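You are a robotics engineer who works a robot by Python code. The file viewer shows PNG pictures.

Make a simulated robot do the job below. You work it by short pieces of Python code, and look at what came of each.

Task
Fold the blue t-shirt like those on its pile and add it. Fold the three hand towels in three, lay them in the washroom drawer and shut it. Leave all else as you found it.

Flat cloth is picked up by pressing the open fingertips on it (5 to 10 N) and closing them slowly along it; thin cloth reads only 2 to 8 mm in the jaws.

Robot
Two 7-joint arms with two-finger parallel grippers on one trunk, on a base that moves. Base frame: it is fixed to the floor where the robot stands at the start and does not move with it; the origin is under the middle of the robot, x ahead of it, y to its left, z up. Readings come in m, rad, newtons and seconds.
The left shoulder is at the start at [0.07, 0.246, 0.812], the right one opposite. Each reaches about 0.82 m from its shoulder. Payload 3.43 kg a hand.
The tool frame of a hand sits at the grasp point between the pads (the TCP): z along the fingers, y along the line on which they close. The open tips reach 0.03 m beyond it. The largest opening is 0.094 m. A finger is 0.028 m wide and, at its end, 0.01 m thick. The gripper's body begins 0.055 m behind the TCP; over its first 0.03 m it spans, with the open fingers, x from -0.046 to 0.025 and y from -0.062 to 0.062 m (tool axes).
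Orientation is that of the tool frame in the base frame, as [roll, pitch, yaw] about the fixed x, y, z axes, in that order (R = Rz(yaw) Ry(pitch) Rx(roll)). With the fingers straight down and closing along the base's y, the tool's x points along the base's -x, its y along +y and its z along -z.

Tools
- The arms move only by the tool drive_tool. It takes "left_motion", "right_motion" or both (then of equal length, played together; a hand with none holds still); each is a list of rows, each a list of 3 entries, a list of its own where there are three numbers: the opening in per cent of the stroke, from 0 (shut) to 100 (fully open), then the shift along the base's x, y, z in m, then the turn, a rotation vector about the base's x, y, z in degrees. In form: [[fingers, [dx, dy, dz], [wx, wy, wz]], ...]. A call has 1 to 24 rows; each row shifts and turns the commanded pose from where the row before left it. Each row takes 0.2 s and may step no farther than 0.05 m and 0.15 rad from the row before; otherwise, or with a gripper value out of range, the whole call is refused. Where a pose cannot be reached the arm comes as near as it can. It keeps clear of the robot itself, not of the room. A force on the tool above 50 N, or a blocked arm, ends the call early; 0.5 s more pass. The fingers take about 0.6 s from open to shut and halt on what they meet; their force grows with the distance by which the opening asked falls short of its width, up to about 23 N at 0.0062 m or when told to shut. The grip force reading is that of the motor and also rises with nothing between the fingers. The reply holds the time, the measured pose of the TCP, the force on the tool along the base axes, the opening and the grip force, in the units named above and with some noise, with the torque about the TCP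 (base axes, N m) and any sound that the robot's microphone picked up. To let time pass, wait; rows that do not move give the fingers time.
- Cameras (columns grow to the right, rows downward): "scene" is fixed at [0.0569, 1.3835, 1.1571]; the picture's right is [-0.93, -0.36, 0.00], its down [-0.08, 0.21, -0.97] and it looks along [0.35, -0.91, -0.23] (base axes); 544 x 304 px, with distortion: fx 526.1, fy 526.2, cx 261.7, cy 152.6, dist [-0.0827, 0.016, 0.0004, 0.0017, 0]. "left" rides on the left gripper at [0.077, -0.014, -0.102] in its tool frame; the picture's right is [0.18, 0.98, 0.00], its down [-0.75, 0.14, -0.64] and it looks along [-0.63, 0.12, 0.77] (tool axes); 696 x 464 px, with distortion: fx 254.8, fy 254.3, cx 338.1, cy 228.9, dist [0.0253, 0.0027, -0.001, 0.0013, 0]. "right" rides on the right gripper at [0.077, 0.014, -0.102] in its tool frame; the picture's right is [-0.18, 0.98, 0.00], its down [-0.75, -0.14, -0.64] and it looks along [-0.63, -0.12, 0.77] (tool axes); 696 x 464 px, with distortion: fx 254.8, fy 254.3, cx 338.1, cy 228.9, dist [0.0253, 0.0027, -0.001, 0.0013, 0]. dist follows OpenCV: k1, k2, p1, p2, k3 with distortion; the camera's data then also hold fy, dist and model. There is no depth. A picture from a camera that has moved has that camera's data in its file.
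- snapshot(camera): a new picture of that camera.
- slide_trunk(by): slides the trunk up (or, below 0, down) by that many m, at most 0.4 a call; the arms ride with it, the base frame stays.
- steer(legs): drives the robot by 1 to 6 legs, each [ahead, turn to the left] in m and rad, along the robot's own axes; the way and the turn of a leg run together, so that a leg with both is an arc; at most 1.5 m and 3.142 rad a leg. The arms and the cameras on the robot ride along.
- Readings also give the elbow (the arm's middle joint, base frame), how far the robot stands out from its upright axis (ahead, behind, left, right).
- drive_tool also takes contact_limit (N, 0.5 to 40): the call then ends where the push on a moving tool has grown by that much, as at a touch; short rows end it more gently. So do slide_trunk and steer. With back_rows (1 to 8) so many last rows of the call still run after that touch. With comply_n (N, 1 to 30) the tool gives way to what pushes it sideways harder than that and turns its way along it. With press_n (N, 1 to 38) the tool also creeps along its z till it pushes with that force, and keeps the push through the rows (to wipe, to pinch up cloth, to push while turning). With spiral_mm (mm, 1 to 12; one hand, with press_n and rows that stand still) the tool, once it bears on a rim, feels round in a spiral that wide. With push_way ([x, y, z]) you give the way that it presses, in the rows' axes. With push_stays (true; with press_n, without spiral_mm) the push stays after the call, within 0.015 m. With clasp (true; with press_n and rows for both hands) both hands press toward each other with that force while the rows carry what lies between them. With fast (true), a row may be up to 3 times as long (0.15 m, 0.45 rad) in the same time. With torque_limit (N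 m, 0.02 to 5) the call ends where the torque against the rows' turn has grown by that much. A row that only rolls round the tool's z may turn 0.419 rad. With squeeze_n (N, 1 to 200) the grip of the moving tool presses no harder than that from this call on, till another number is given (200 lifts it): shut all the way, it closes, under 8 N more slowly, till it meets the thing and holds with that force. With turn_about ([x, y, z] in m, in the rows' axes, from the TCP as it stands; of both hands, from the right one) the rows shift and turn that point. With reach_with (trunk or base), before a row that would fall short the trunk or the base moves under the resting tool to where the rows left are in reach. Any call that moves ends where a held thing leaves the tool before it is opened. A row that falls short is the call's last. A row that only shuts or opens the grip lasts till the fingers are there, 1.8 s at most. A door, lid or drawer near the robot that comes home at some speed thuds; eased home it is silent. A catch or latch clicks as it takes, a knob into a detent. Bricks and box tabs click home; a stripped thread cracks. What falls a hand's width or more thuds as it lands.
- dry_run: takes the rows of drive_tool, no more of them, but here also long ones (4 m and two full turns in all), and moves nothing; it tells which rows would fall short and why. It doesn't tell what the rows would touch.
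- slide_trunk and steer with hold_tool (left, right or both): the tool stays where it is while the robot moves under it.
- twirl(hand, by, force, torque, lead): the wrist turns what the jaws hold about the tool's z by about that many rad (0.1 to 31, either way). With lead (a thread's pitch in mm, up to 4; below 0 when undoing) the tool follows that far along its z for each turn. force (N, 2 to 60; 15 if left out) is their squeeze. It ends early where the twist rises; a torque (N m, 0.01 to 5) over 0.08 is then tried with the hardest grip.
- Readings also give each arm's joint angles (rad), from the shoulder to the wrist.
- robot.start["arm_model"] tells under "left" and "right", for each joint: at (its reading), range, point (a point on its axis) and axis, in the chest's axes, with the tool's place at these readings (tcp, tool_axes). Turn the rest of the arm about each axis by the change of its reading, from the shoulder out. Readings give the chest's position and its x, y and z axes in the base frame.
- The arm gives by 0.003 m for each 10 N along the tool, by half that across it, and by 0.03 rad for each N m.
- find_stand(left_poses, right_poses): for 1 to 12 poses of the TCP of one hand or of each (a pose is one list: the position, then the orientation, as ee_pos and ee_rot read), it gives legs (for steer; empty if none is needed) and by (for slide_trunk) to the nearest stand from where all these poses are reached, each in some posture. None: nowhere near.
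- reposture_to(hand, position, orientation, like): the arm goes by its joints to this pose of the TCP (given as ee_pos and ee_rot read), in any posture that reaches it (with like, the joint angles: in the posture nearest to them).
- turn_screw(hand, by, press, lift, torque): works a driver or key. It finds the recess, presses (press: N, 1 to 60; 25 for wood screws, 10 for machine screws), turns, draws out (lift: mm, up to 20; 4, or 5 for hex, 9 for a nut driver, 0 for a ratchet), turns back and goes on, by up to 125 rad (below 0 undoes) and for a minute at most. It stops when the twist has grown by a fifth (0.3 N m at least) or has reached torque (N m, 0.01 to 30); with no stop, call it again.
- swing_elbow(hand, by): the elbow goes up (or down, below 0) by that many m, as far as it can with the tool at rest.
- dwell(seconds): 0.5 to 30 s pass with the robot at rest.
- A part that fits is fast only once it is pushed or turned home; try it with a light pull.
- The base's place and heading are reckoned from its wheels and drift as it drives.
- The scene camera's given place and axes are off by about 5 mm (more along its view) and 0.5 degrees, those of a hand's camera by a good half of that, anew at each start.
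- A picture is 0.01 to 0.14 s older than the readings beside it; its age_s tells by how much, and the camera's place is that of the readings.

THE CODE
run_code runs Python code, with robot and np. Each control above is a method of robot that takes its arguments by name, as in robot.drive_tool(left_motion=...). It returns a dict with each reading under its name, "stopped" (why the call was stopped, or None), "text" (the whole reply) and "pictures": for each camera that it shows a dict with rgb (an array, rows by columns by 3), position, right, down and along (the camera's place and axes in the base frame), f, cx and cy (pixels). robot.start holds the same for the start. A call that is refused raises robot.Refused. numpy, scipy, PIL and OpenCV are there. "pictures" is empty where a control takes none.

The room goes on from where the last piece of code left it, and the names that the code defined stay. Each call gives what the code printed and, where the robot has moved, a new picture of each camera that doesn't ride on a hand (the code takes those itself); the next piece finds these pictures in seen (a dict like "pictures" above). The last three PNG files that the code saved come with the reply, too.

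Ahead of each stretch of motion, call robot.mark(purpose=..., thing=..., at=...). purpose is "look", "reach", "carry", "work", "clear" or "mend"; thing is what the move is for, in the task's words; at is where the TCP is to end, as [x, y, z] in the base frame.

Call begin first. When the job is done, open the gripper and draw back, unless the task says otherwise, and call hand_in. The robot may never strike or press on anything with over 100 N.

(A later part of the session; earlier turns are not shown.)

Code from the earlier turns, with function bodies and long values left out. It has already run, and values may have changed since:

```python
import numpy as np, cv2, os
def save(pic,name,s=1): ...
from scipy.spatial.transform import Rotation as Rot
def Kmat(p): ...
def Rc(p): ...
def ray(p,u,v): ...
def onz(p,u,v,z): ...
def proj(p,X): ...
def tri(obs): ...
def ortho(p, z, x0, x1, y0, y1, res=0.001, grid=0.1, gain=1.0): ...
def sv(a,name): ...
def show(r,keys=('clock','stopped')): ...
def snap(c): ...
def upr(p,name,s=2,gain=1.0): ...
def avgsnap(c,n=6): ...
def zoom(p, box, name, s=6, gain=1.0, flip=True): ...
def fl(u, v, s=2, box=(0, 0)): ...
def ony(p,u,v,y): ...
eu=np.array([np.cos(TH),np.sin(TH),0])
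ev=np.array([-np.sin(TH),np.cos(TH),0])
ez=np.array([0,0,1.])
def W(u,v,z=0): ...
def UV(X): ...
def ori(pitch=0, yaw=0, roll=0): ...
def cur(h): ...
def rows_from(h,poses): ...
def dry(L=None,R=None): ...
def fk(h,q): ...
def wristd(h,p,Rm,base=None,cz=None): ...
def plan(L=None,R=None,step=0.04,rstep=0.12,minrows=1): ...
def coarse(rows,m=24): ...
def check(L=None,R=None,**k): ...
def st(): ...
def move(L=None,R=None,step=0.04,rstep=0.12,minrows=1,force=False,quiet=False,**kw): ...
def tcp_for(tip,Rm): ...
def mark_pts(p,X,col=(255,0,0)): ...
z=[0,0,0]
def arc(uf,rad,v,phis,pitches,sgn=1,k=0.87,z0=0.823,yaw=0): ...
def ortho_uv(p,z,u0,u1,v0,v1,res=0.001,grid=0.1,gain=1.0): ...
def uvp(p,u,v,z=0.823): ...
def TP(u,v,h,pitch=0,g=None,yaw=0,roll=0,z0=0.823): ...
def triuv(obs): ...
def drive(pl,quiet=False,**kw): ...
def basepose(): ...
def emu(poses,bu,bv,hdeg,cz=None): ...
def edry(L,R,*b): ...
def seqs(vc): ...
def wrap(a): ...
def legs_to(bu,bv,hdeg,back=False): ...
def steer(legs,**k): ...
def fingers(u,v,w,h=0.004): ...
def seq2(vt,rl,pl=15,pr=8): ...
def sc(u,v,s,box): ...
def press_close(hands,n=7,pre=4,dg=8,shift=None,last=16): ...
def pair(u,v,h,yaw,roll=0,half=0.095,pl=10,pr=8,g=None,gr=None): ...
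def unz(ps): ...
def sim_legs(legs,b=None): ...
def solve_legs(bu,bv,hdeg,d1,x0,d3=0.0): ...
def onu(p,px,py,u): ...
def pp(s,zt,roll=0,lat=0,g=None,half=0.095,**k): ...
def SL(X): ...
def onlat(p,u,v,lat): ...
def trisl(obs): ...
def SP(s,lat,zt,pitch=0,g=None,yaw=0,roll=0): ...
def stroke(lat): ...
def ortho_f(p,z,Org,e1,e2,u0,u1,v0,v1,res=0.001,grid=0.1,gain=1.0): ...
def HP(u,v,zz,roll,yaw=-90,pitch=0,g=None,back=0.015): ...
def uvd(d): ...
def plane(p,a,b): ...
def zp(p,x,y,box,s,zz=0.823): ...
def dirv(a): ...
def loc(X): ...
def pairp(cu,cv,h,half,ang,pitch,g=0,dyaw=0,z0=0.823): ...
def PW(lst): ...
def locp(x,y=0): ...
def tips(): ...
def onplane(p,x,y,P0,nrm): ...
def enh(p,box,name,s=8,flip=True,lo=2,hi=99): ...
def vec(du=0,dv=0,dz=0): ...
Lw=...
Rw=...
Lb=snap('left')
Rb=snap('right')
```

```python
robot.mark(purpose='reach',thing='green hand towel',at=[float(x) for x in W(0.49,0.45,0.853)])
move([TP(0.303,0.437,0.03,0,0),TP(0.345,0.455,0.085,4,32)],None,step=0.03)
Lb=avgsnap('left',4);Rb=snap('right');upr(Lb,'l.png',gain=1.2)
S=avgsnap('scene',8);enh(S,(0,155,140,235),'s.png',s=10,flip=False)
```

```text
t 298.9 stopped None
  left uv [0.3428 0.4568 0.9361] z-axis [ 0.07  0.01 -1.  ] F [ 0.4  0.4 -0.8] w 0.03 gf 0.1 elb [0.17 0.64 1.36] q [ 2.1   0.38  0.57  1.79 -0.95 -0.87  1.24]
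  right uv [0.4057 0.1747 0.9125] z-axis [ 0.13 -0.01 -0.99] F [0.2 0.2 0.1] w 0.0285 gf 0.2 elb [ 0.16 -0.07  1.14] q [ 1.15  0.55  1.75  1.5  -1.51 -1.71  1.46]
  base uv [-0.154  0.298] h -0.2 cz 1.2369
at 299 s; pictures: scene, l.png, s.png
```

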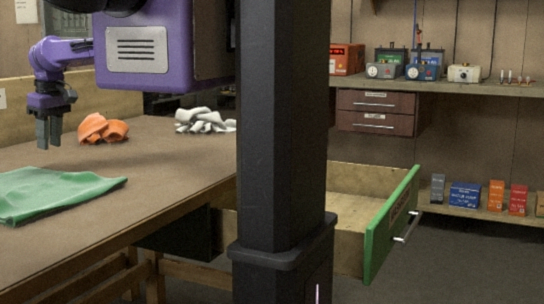

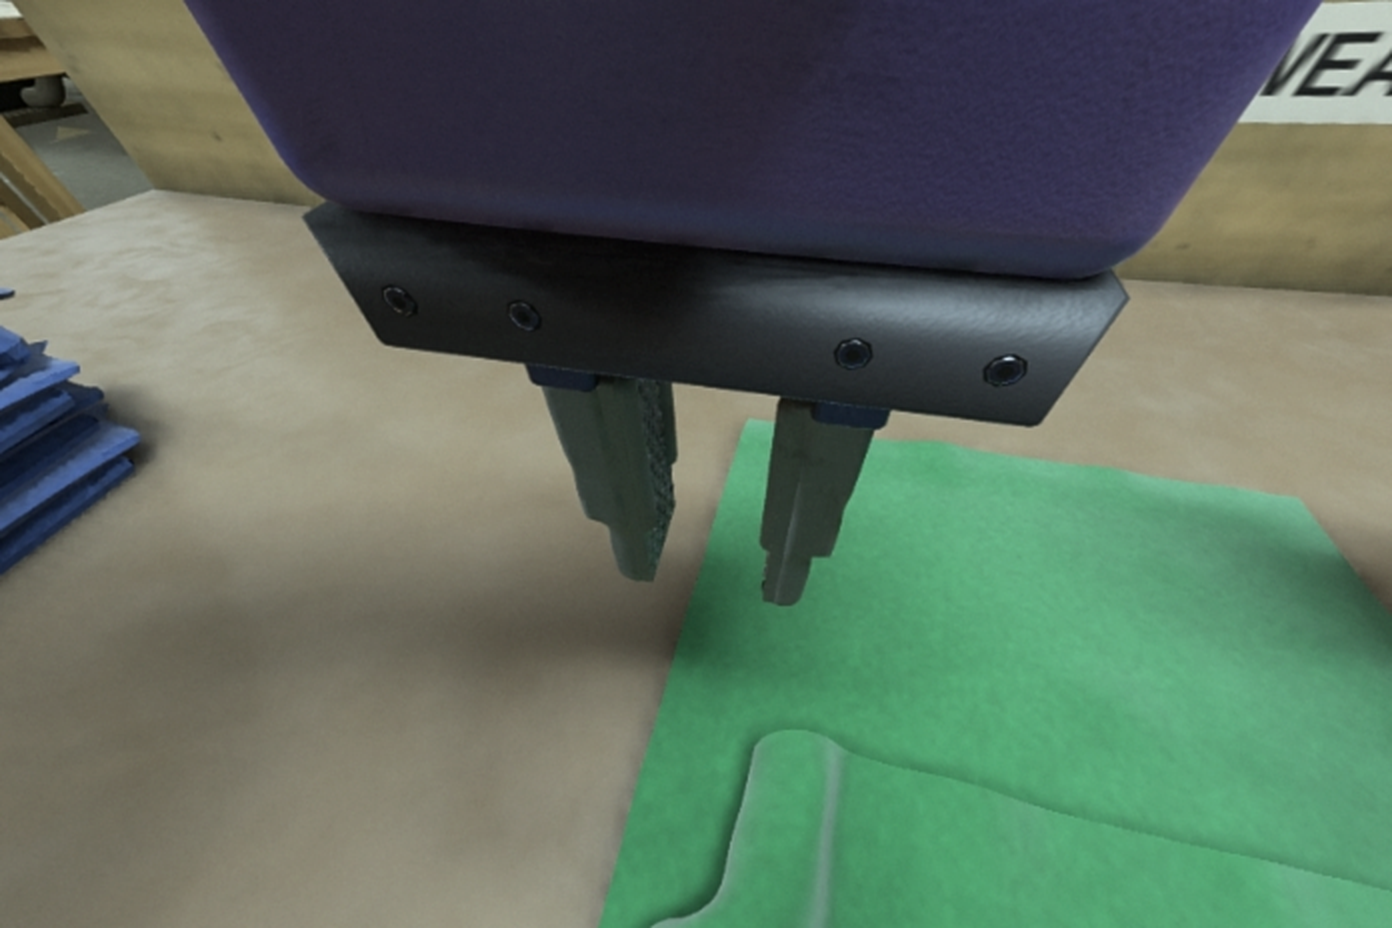

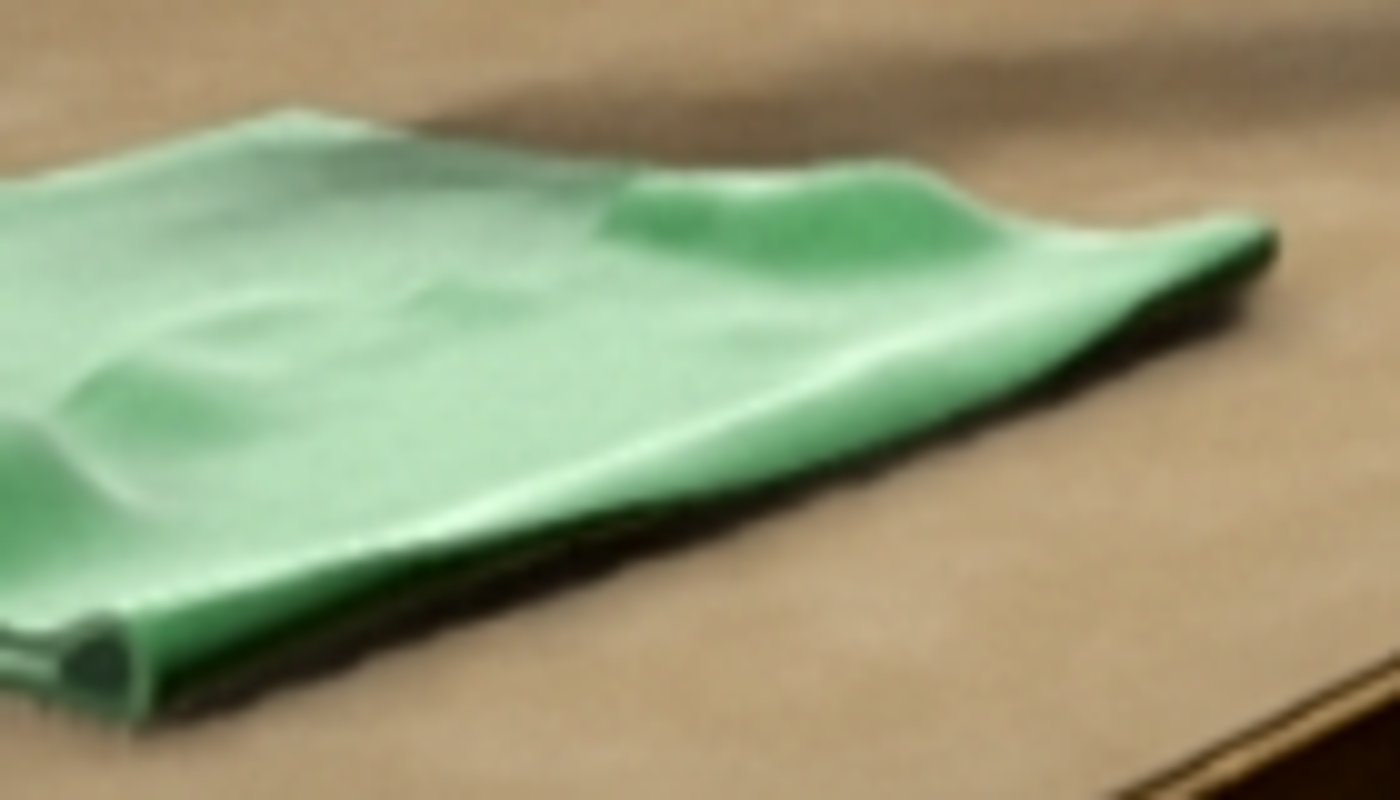

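```python
print('L',uvp(Lb,747,420),uvp(Lb,600,925),uvp(Lb,1298,497),'R',uvp(Rb,697,495),uvp(Rb,770,925),'flap',uvp(Lb,900,768,0.827),uvp(Lb,1390,890,0.827))
print('fold',UV(onz(S,*sc(145,660,10,(0,155)),0.829)).round(3),UV(onz(S,*sc(1280,240,10,(0,155)),0.829)).round(3))
def ori2(lean=0,yaw=0,inw=0):
    # lean: fingers lean toward +u; inw: fingers lean toward +v; yaw: spin about vertical first
    return Rot.from_rotvec(-np.radians(lean)*ev).as_matrix()@Rot.from_rotvec(np.radians(inw)*eu).as_matrix()@ori(0,yaw,0)
def T2(u,v,h,lean=0,g=None,yaw=0,inw=0,z0=0.823):
    Rm=ori2(lean,yaw,inw);return (tcp_for(W(u,v,z0+h),Rm),Rm,g)
print(ori2(30,-90,10)[:,2]@np.array([eu,ev,ez]).T)
for inw in (0,10,15):
    Lw=[T2(0.44,0.46,0.06,0,30,-50,-inw),T2(0.48,0.46,0.0,0,30,-90,-inw),T2(0.335,0.46,0.13,20,30,-90,-inw),T2(0.205,0.46,0.015,40,30,-90,-inw),T2(0.15,0.46,0.03,40,30,-90,-inw)]
    Rw=[T2(0.44,0.19,0.06,0,30,50,inw),T2(0.48,0.19,0.0,0,30,90,inw),T2(0.335,0.19,0.13,20,30,90,inw),T2(0.205,0.19,0.015,40,30,90,inw),T2(0.15,0.19,0.03,40,30,90,inw)]
    print(inw,dry(Lw,Rw)[:400]); print('  1.15',edry(Lw,Rw,*UV(basepose()[:2])[:2],-0.2,1.15)[:400])
```

```text
L [0.501 0.465] [0.261 0.476] [0.494 0.17 ] R [0.491 0.169] [0.333 0.176] flap [0.319 0.384] [0.317 0.243]
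fold [0.177 0.478 0.829] [0.169 0.173 0.829]
[ 0.49240388  0.17364818 -0.85286853]
0 left hand would fall short: row 5 (row 5: joint 4 at its end (1 is at the shoulder); short by 0.005 m and 0.0 rad; the last pose is in reach with the trunk moved by -0.45 m; with reach_with the robot looks for a place from which the rows are in reach)
  1.15 left hand would fall short: row 4, 5 (row 4: joint 4 at its end; short by 0.074 m and 0.14 rad; the last pose is in reach with the trunk moved by -0.35 m)
right hand would fall short: row 4, 5 (row 4: joint 4 at its end; short by 0.023 m and 0.052 rad; the last pose is in reach with the trunk moved by -0.35 m)
10 left hand would fall short: row 5 (row 5: joint 4, 5 at its end (1 is at the shoulder); short by 0.016 m and 0.0 rad; the last pose is in reach with the trunk moved by -0.45 m; with reach_with the robot looks for a place from which the rows are in reach)
  1.15 left hand would fall short: row 4, 5 (row 4: joint 4 at its end; short by 0.085 m and 0.157 rad; the last pose is in reach with the trunk moved by -0.4 m)
right hand would fall short: row 4, 5 (row 4: joint 4 at its end; short by 0.058 m and 0.105 rad; the last pose is in reach with the trunk moved by -0.35 m)
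15 left hand would fall short: row 5 (row 5: joint 4 at its end (1 is at the shoulder); short by 0.015 m and 0.0 rad; the last pose is in reach with the trunk moved by -0.5 m; with reach_with the robot looks for a place from which the rows are in reach)
  1.15 left hand would fall short: row 4, 5 (row 4: joint 4 at its end; short by 0.085 m and 0.157 rad; the last pose is in reach with the trunk moved by -0.4 m)
right hand would fall short: row 4, 5 (row 4: joint 4 at its end; short by 0.066 m and 0.122 rad; the last pose is in reach with the trunk moved by -0.4 m)
at 299 s; pictures: scene
```

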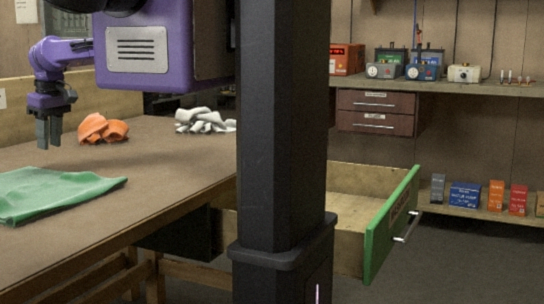

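```python
Lw=[T2(0.44,0.455,0.06,2,32,-60,0),T2(0.48,0.452,0.008,0,32,-92,0)]
Rw=[T2(0.45,0.182,0.05,3,32,58,4),T2(0.470,0.184,0.009,0,32,88,4)]
move(Lw,Rw,step=[0.03,0.02],rstep=0.14)
Lb=snap('left');Rb=snap('right');upr(Lb,'l.png',gain=1.2);upr(Rb,'r.png',gain=1.0)
```

```text
t 302.0 stopped None
  left uv [0.4798 0.4518 0.8607] z-axis [-0.  0. -1.] F [ 0.6  0.1 -0.4] w 0.03 gf 0.2 elb [0.2  0.58 1.19] q [ 1.46  0.19  1.04  0.76 -0.86 -1.32 -0.72]
  right uv [0.4698 0.1822 0.8617] z-axis [-0.01  0.07 -1.  ] F [0.2 0.3 0.5] w 0.0285 gf 0.1 elb [0.18 0.02 1.12] q [ 1.12  0.23  1.87  0.82 -1.46 -1.64 -0.49]
  base uv [-0.154  0.298] h -0.2 cz 1.2366
at 302 s; pictures: scene, l.png, r.png
```

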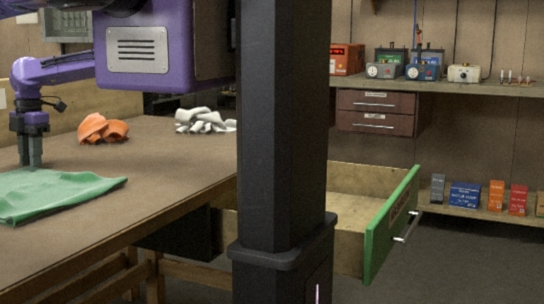

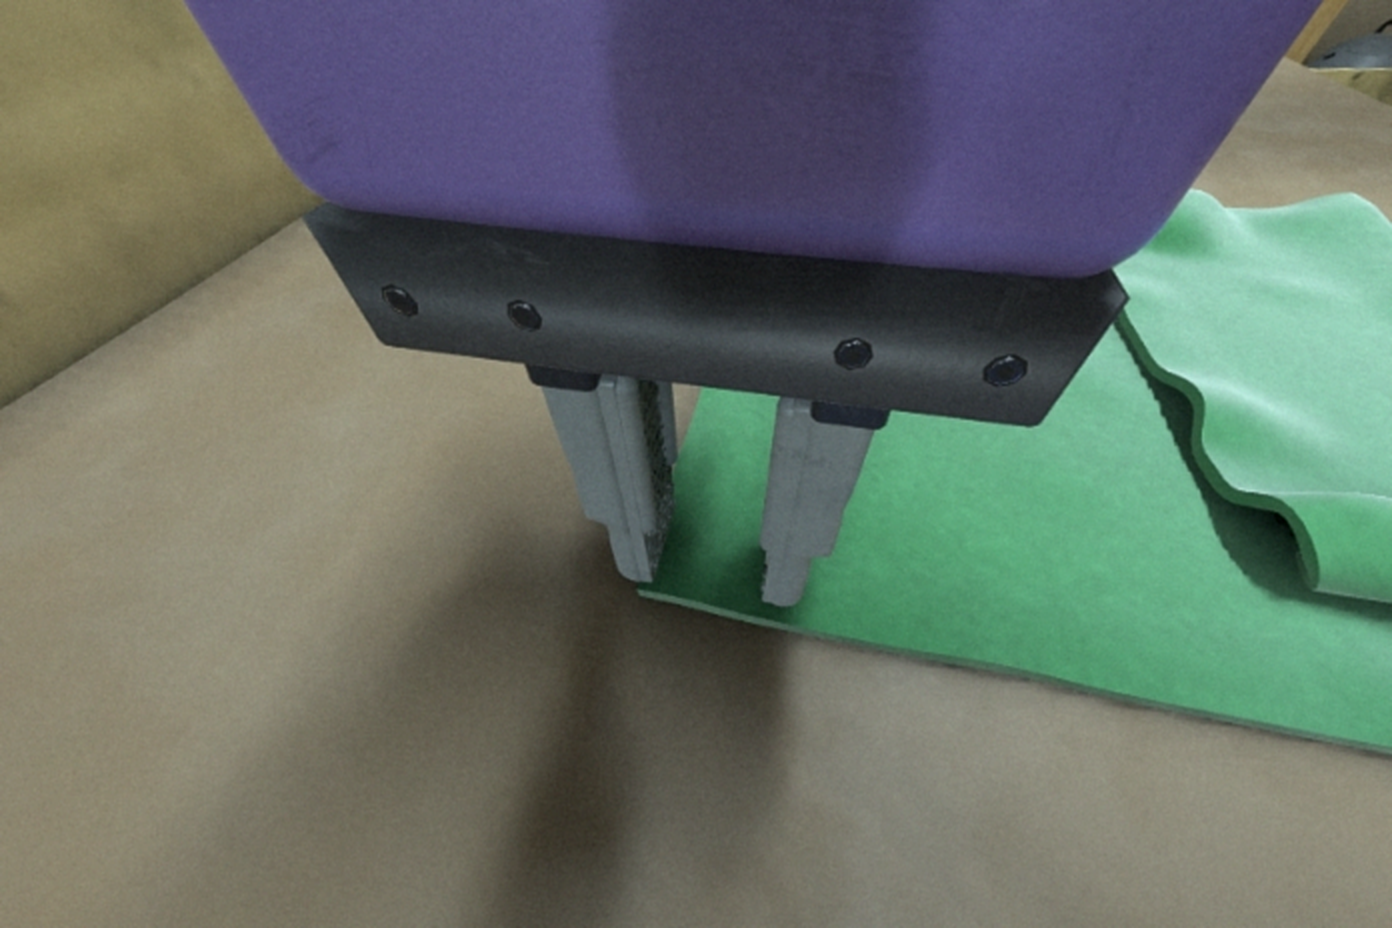

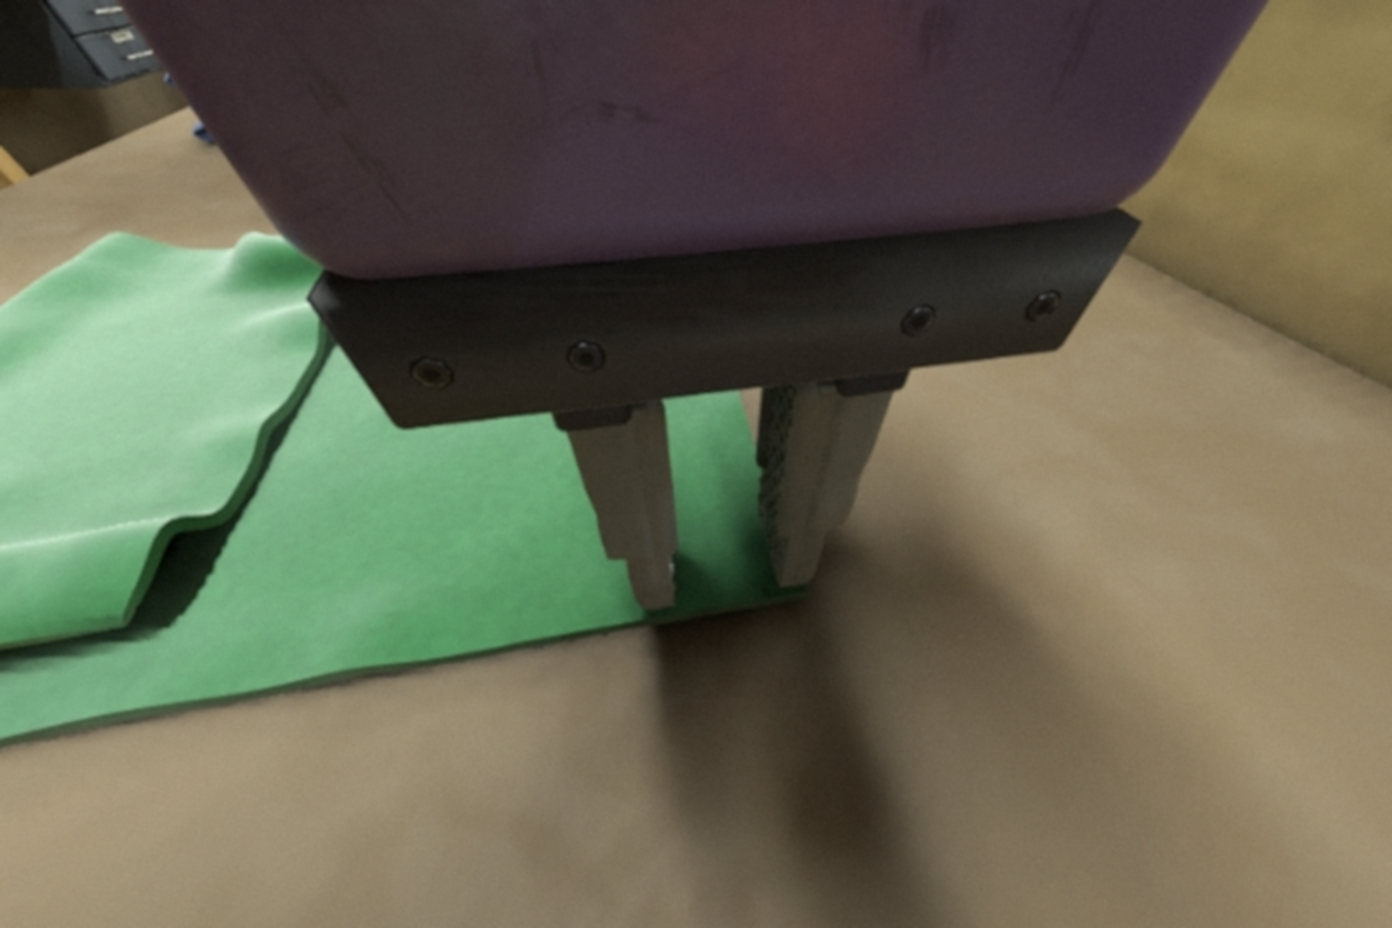

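```python
press_close(['left','right'],n=7,pre=3,dg=6,shift={'left':-0.009*eu,'right':-0.009*eu})
robot.mark(purpose='work',thing='green hand towel',at=[float(x) for x in W(0.2,0.46,0.87)])
def two(u,h,lean,g=0,vl=0.452,vr=0.184,du=0.010,u0=0.466,sl=-0.033,yaw=-2,inw=(0,3),spread=0):
    dv=(u-u0)*sl
    return T2(u+du/2,vl+dv+spread,h,lean,g,-90+yaw,-inw[0]),T2(u-du/2,vr+dv-spread,h,lean,g,90+yaw,inw[1])
def TW(lst,**k):
    P=[two(*a,**k) for a in lst];return [p[0] for p in P],[p[1] for p in P]
Lw,Rw=TW([(0.455,0.025,0),(0.42,0.065,4)],spread=-0.001)
move(Lw,Rw,step=0.02)
Lb=snap('left');Rb=snap('right');upr(Lb,'l.png',gain=1.2);upr(Rb,'r.png',gain=1.0)
```

```text
pressed [('left', 0.8538, [1.3, 1.0, 5.0]), ('right', 0.8537, [-0.4, -0.9, 5.9])]
t 305.4 stopped None
  left uv [0.4708 0.4514 0.8536] z-axis [ 0. -0. -1.] F [0.7 0.3 6.7] w 0.0 gf 17.9 elb [0.2  0.58 1.19] q [ 1.47  0.22  1.02  0.83 -0.88 -1.27 -0.7 ]
  right uv [0.4606 0.1821 0.8538] z-axis [-0.    0.08 -1.  ] F [ 1.7 -1.4  6.7] w 0.0 gf 18.1 elb [0.18 0.01 1.11] q [ 1.1   0.26  1.85  0.87 -1.46 -1.62 -0.47]
  base uv [-0.154  0.298] h -0.2 cz 1.2367
NOTE ['stopped in row 4 (left hand): the held thing left the tool; the commanded pose is now the measured one']
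t 306.7 stopped stopped in row 4 (left hand): the held thing left the tool; the commanded pose is now the measured one
  left uv [0.4468 0.4515 0.8917] z-axis [ 0.02  0.01 -1.  ] F [ 0.2 -0.5 -0.5] w 0.0 gf 18.5 elb [0.2  0.62 1.24] q [ 1.63  0.34  0.95  1.15 -0.93 -1.23 -0.55]
  right uv [0.4377 0.1848 0.8913] z-axis [ 0.03  0.05 -1.  ] F [0.7 0.  0.1] w 0.0 gf 17.9 elb [ 0.17 -0.03  1.12] q [ 1.12  0.4   1.83  1.18 -1.44 -1.71 -0.27]
  base uv [-0.154  0.298] h -0.2 cz 1.2372
at 307 s; pictures: scene, l.png, r.png
```

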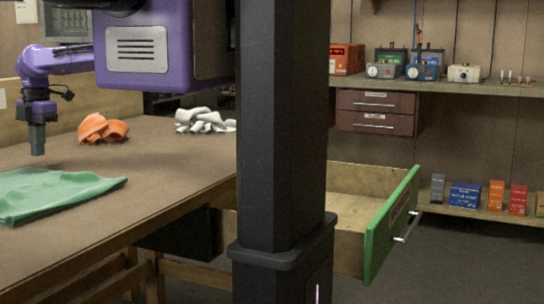

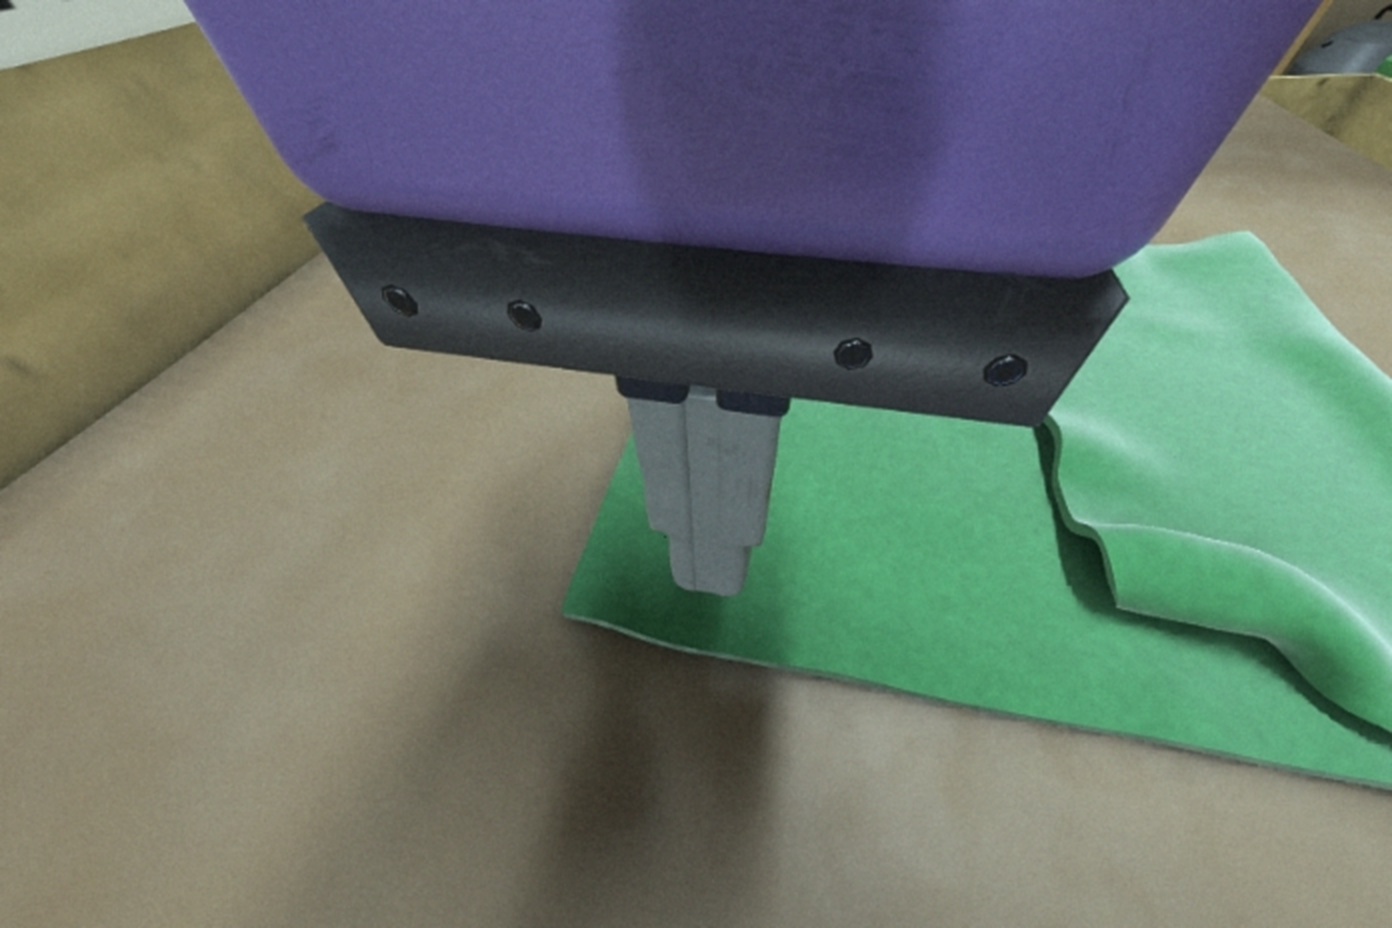

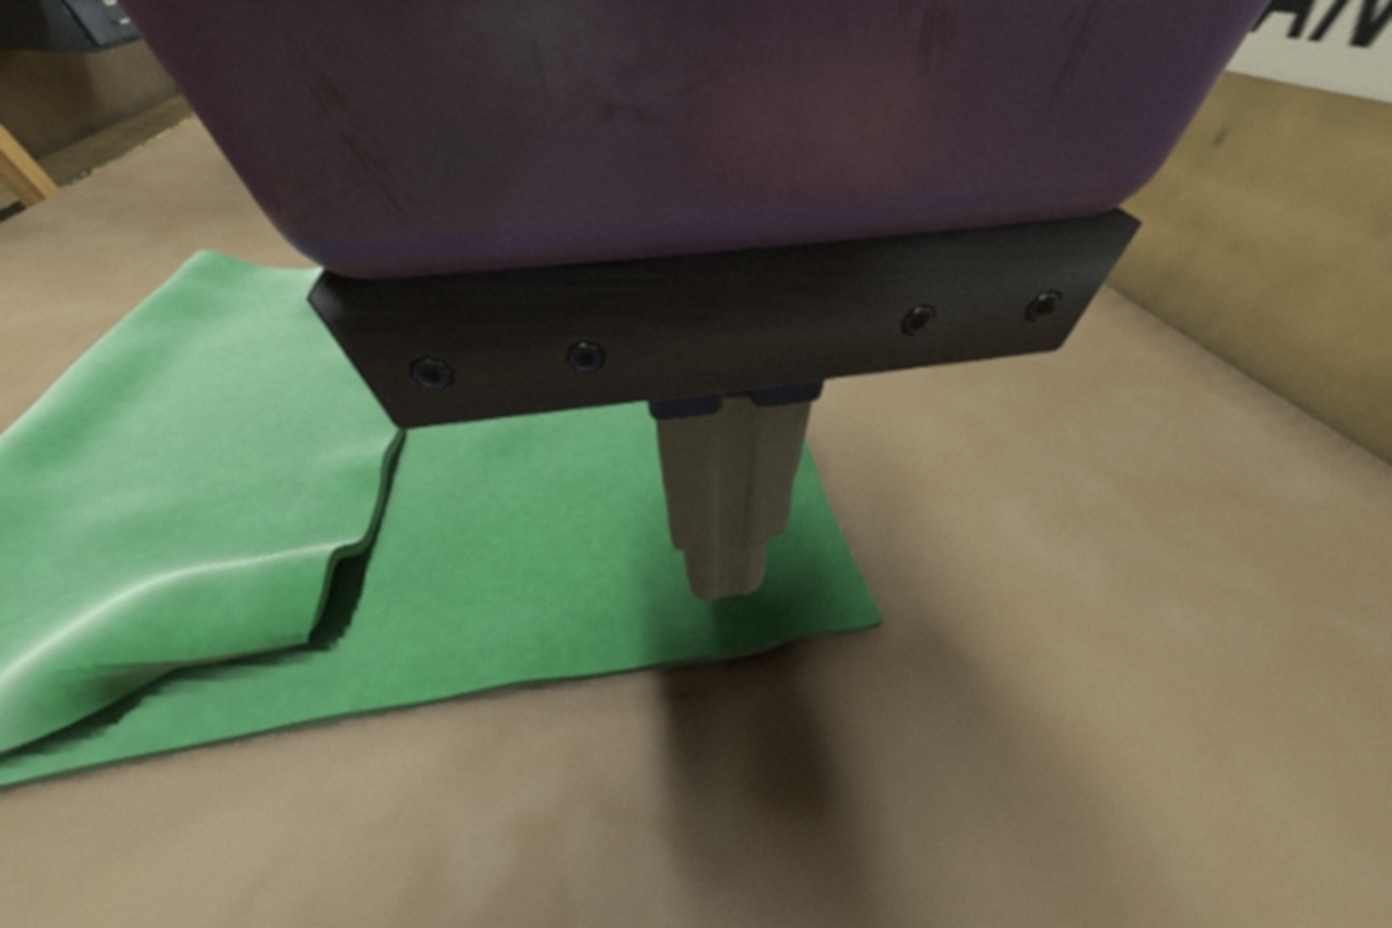

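```python
cL=uvp(Lb,563,610);cR=uvp(Rb,881,621);print(cL,cR,'flap',uvp(Lb,1118,605,0.825),uvp(Rb,308,640,0.825))
robot.mark(purpose='mend',thing='green hand towel',at=[float(x) for x in W(cL[0]-0.035,cL[1]-0.016,0.853)])
Lw=[T2(cL[0]-0.038,cL[1]-0.016,0.025,0,45,-92,0),T2(cL[0]-0.035,cL[1]-0.016,0.007,0,45,-92,0)]
Rw=[T2(cR[0]-0.038,cR[1]+0.017,0.025,0,46,88,2),T2(cR[0]-0.035,cR[1]+0.017,0.007,0,46,88,2)]
move(Lw,Rw,step=0.015,quiet=True)
press_close(['left','right'],n=7,pre=3,dg=7,shift={'left':-0.014*eu,'right':-0.014*eu})
Lb=snap('left');Rb=snap('right');upr(Lb,'l.png',gain=1.2);upr(Rb,'r.png',gain=1.0)
```

```text
[0.5  0.46] [0.495 0.171] flap [0.311 0.432] [0.309 0.203]
pressed [('left', 0.8539, [0.2, 1.1, 5.8]), ('right', 0.8538, [1.1, -0.7, 5.9])]
t 315.9 stopped None
  left uv [0.4511 0.4437 0.8543] z-axis [ 0. -0. -1.] F [ 2.7 -0.4  7.3] w 0.0068 gf 6.6 elb [0.2  0.6  1.21] q [ 1.53  0.26  0.94  0.99 -0.89 -1.2  -0.63]
  right uv [0.4453 0.1876 0.8537] z-axis [ 0.01  0.04 -1.  ] F [2.1 1.1 7. ] w 0.0065 gf 7.8 elb [ 0.17 -0.    1.12] q [ 1.11  0.3   1.77  1.   -1.46 -1.62 -0.37]
  base uv [-0.154  0.298] h -0.2 cz 1.2372
at 316 s; pictures: scene, l.png, r.png
```

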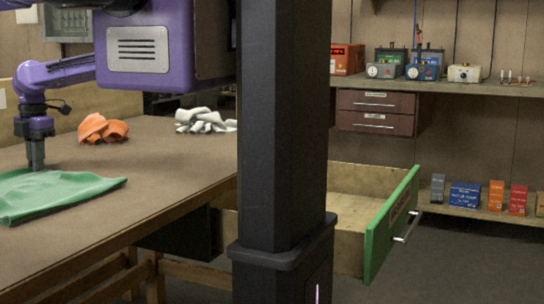

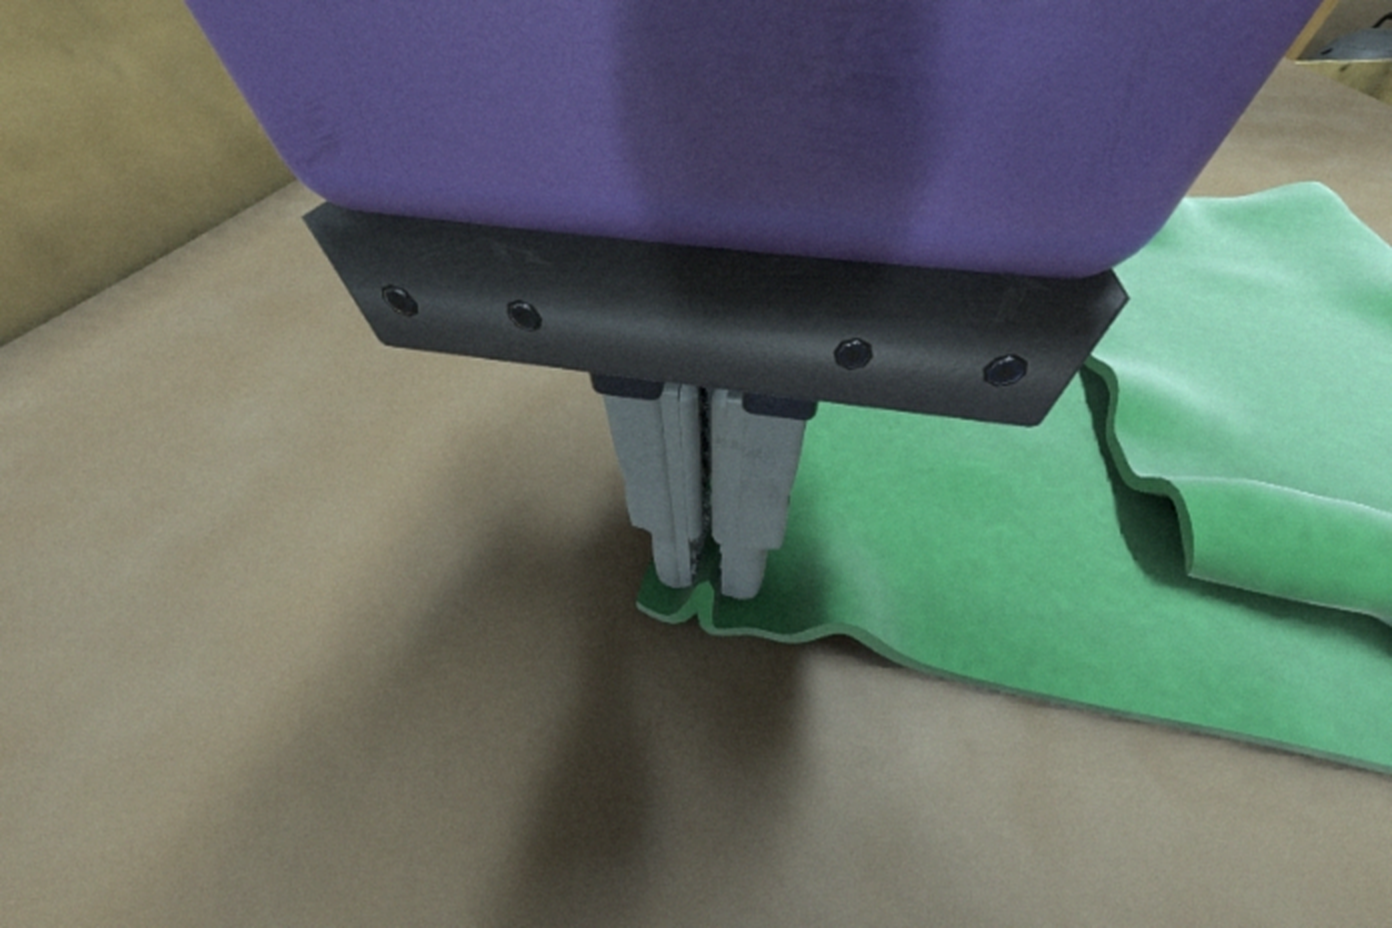

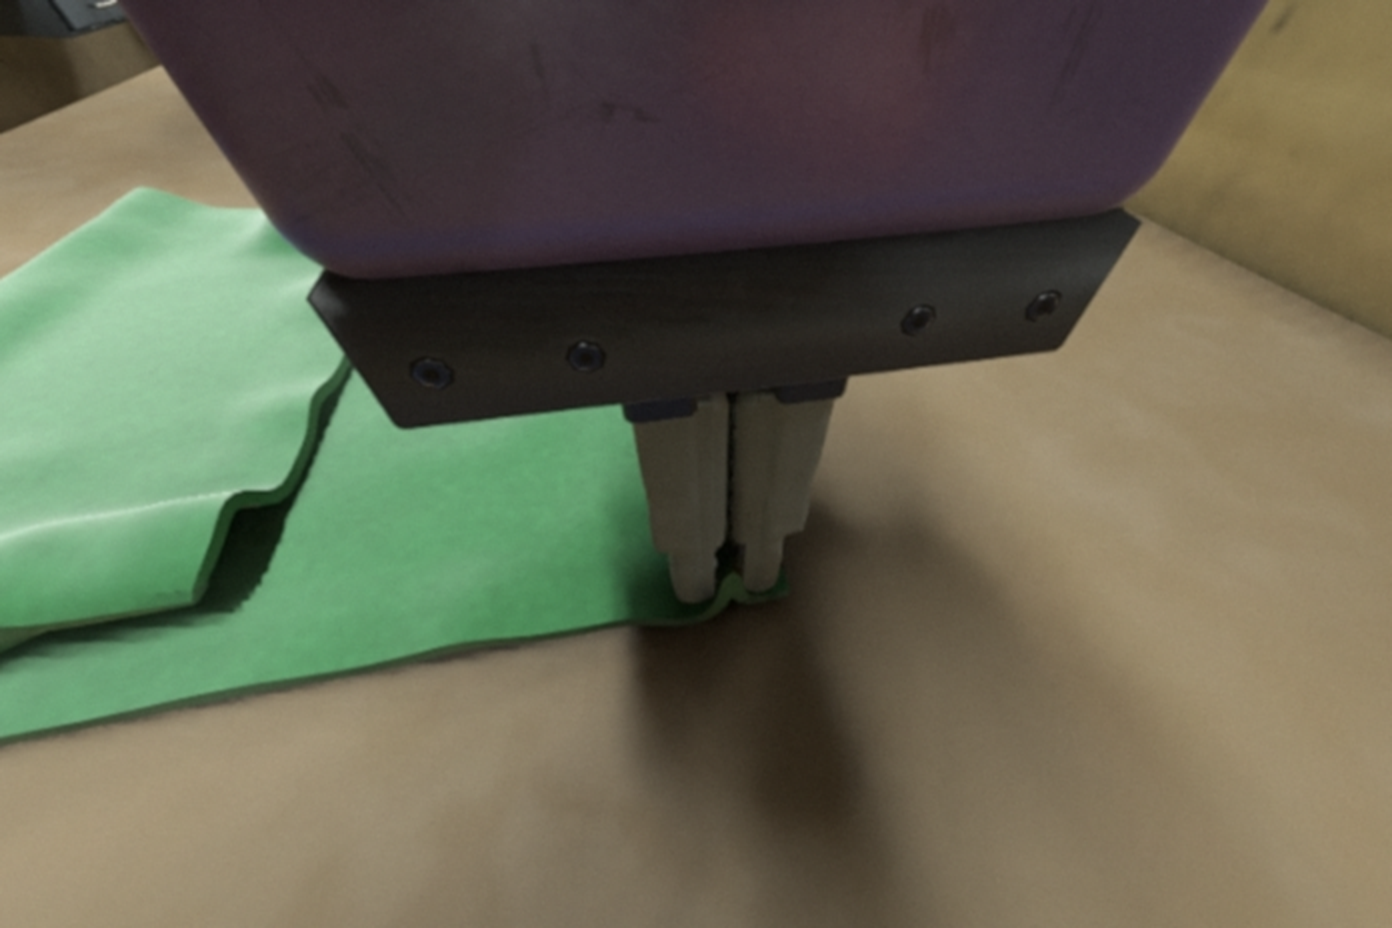

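```python
robot.mark(purpose='work',thing='green hand towel',at=[float(x) for x in W(0.21,0.452,0.87)])
K=dict(vl=0.4437,vr=0.1876,du=0.007,u0=0.448,sl=-0.04,inw=(0,2),spread=-0.001)
Lw,Rw=TW([(0.435,0.028,0),(0.395,0.068,6),(0.34,0.108,16),(0.285,0.078,26),(0.24,0.038,32),(0.223,0.02,32)],**K)
move(Lw,Rw,step=0.022)
Lb=snap('left');Rb=snap('right');upr(Lb,'l.png',gain=1.2);upr(Rb,'r.png',gain=1.0)
S=avgsnap('scene',4);zoom(S,(0,100,200,260),'s.png',s=6,gain=1.3,flip=False)
```

```text
t 319.5 stopped None
  left uv [0.21   0.4519 0.8655] z-axis [ 0.53 -0.   -0.85] F [ 1.2 -1.3 -1. ] w 0.0046 gf 22.9 elb [0.17 0.68 1.26] q [ 1.77  0.55  0.57  2.34 -2.36 -1.33  1.03]
  right uv [0.2035 0.196  0.8651] z-axis [ 0.52  0.03 -0.85] F [-0.4  1.9 -0.2] w 0.0046 gf 23.2 elb [ 0.08 -0.14  1.09] q [ 0.87  0.82  1.44  2.3  -2.4  -1.71  0.62]
  base uv [-0.154  0.298] h -0.2 cz 1.2366
at 319 s; pictures: scene, l.png, r.png, s.png
```

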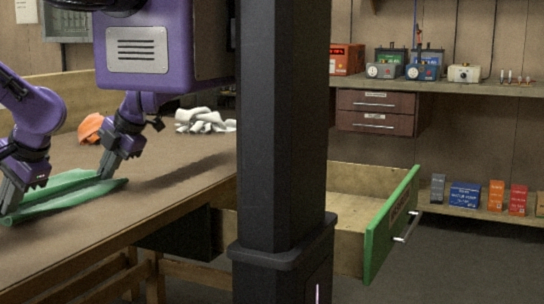

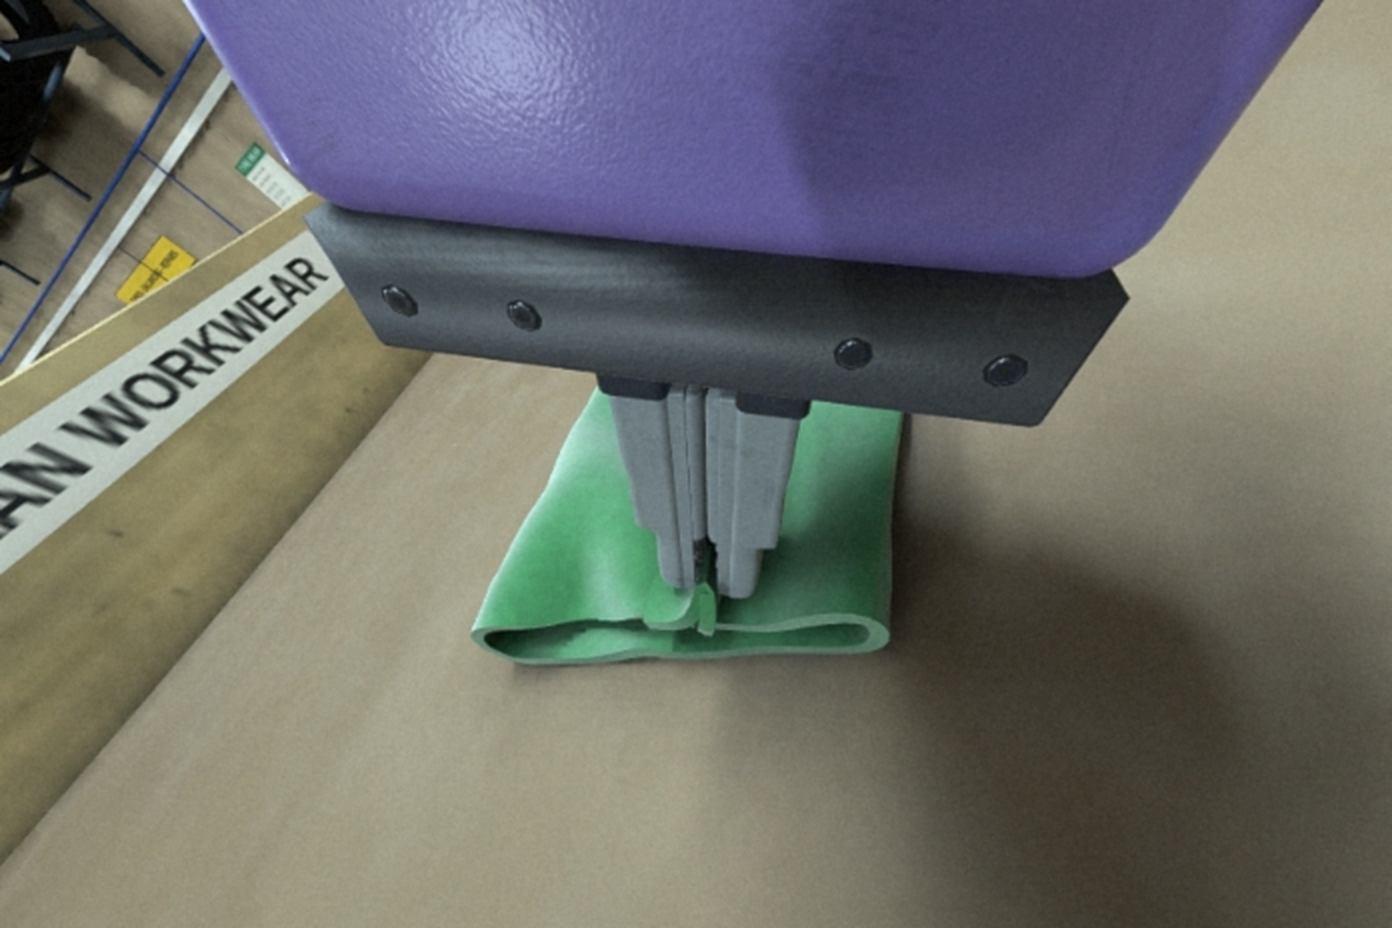

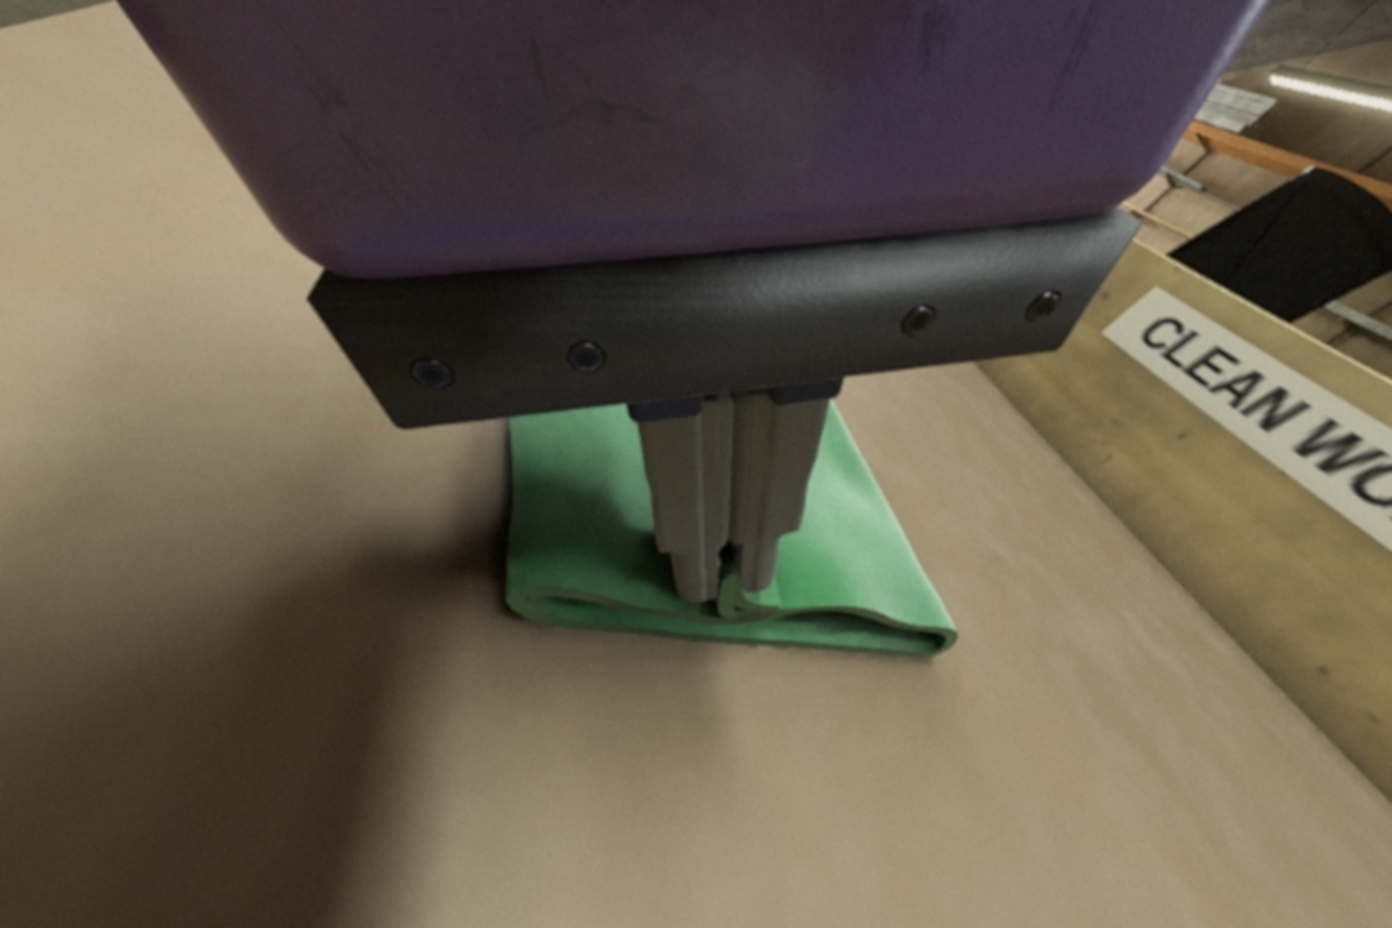

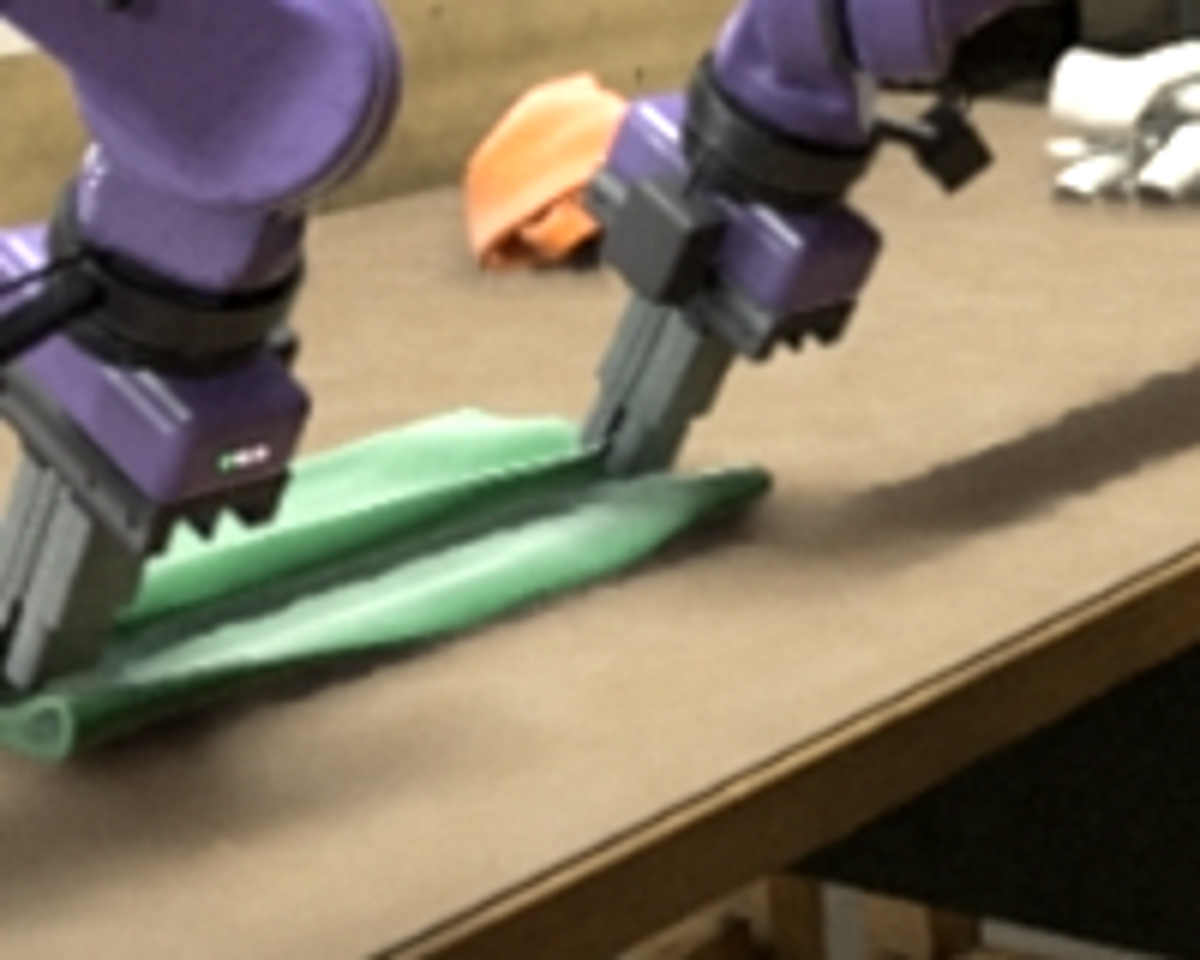

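```python
def onv(p,x,y,vv): return UV(onplane(p,*fl(x,y),W(0,vv,0),ev)).round(3)
print('L far',onv(Lb,472,633,0.468),'near',onv(Lb,890,636,0.475),'hook',onv(Lb,708,630,0.468))
print('R far',onv(Rb,957,635,0.177),'near',onv(Rb,506,600,0.182),'hook',onv(Rb,722,612,0.18))
robot.mark(purpose='clear',thing='green hand towel',at=[float(x) for x in W(0.17,0.452,0.92)])
Lw,Rw=TW([(0.214,0.023,31,22),(0.195,0.024,28,26),(0.168,0.028,22,30),(0.16,0.06,12,45),(0.21,0.11,0,60)],**K)
print(check(Lw,Rw))
move(Lw,Rw,step=[0.005,0.012,0.014,0.025,0.03])
Lb=snap('left');Rb=snap('right');upr(Lb,'l.png',gain=1.2);upr(Rb,'r.png',gain=1.0)
S=avgsnap('scene',4);zoom(S,(0,100,200,260),'s.png',s=6,gain=1.3,flip=False)
```

```text
L far [0.325 0.468 0.843] near [0.179 0.475 0.825] hook [0.234 0.468 0.824]
R far [0.327 0.177 0.835] near [0.164 0.182 0.828] hook [0.221 0.18  0.833]
every row is in reach
t 322.1 stopped None
  left uv [0.2126 0.4522 0.9629] z-axis [ 0.  0. -1.] F [ 0.1  0.  -0.8] w 0.0566 gf 0.1 elb [0.13 0.71 1.35] q [ 2.16  0.66  0.7   2.26 -1.19 -1.08  0.05]
  right uv [0.206  0.1972 0.9633] z-axis [-0.    0.04 -1.  ] F [ 0.2 -0.3  0. ] w 0.0566 gf 0.1 elb [ 0.12 -0.13  1.14] q [ 1.12  0.8   1.73  2.22 -1.28 -1.94  0.48]
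  base uv [-0.154  0.298] h -0.2 cz 1.2374
at 322 s; pictures: scene, l.png, r.png, s.png
```

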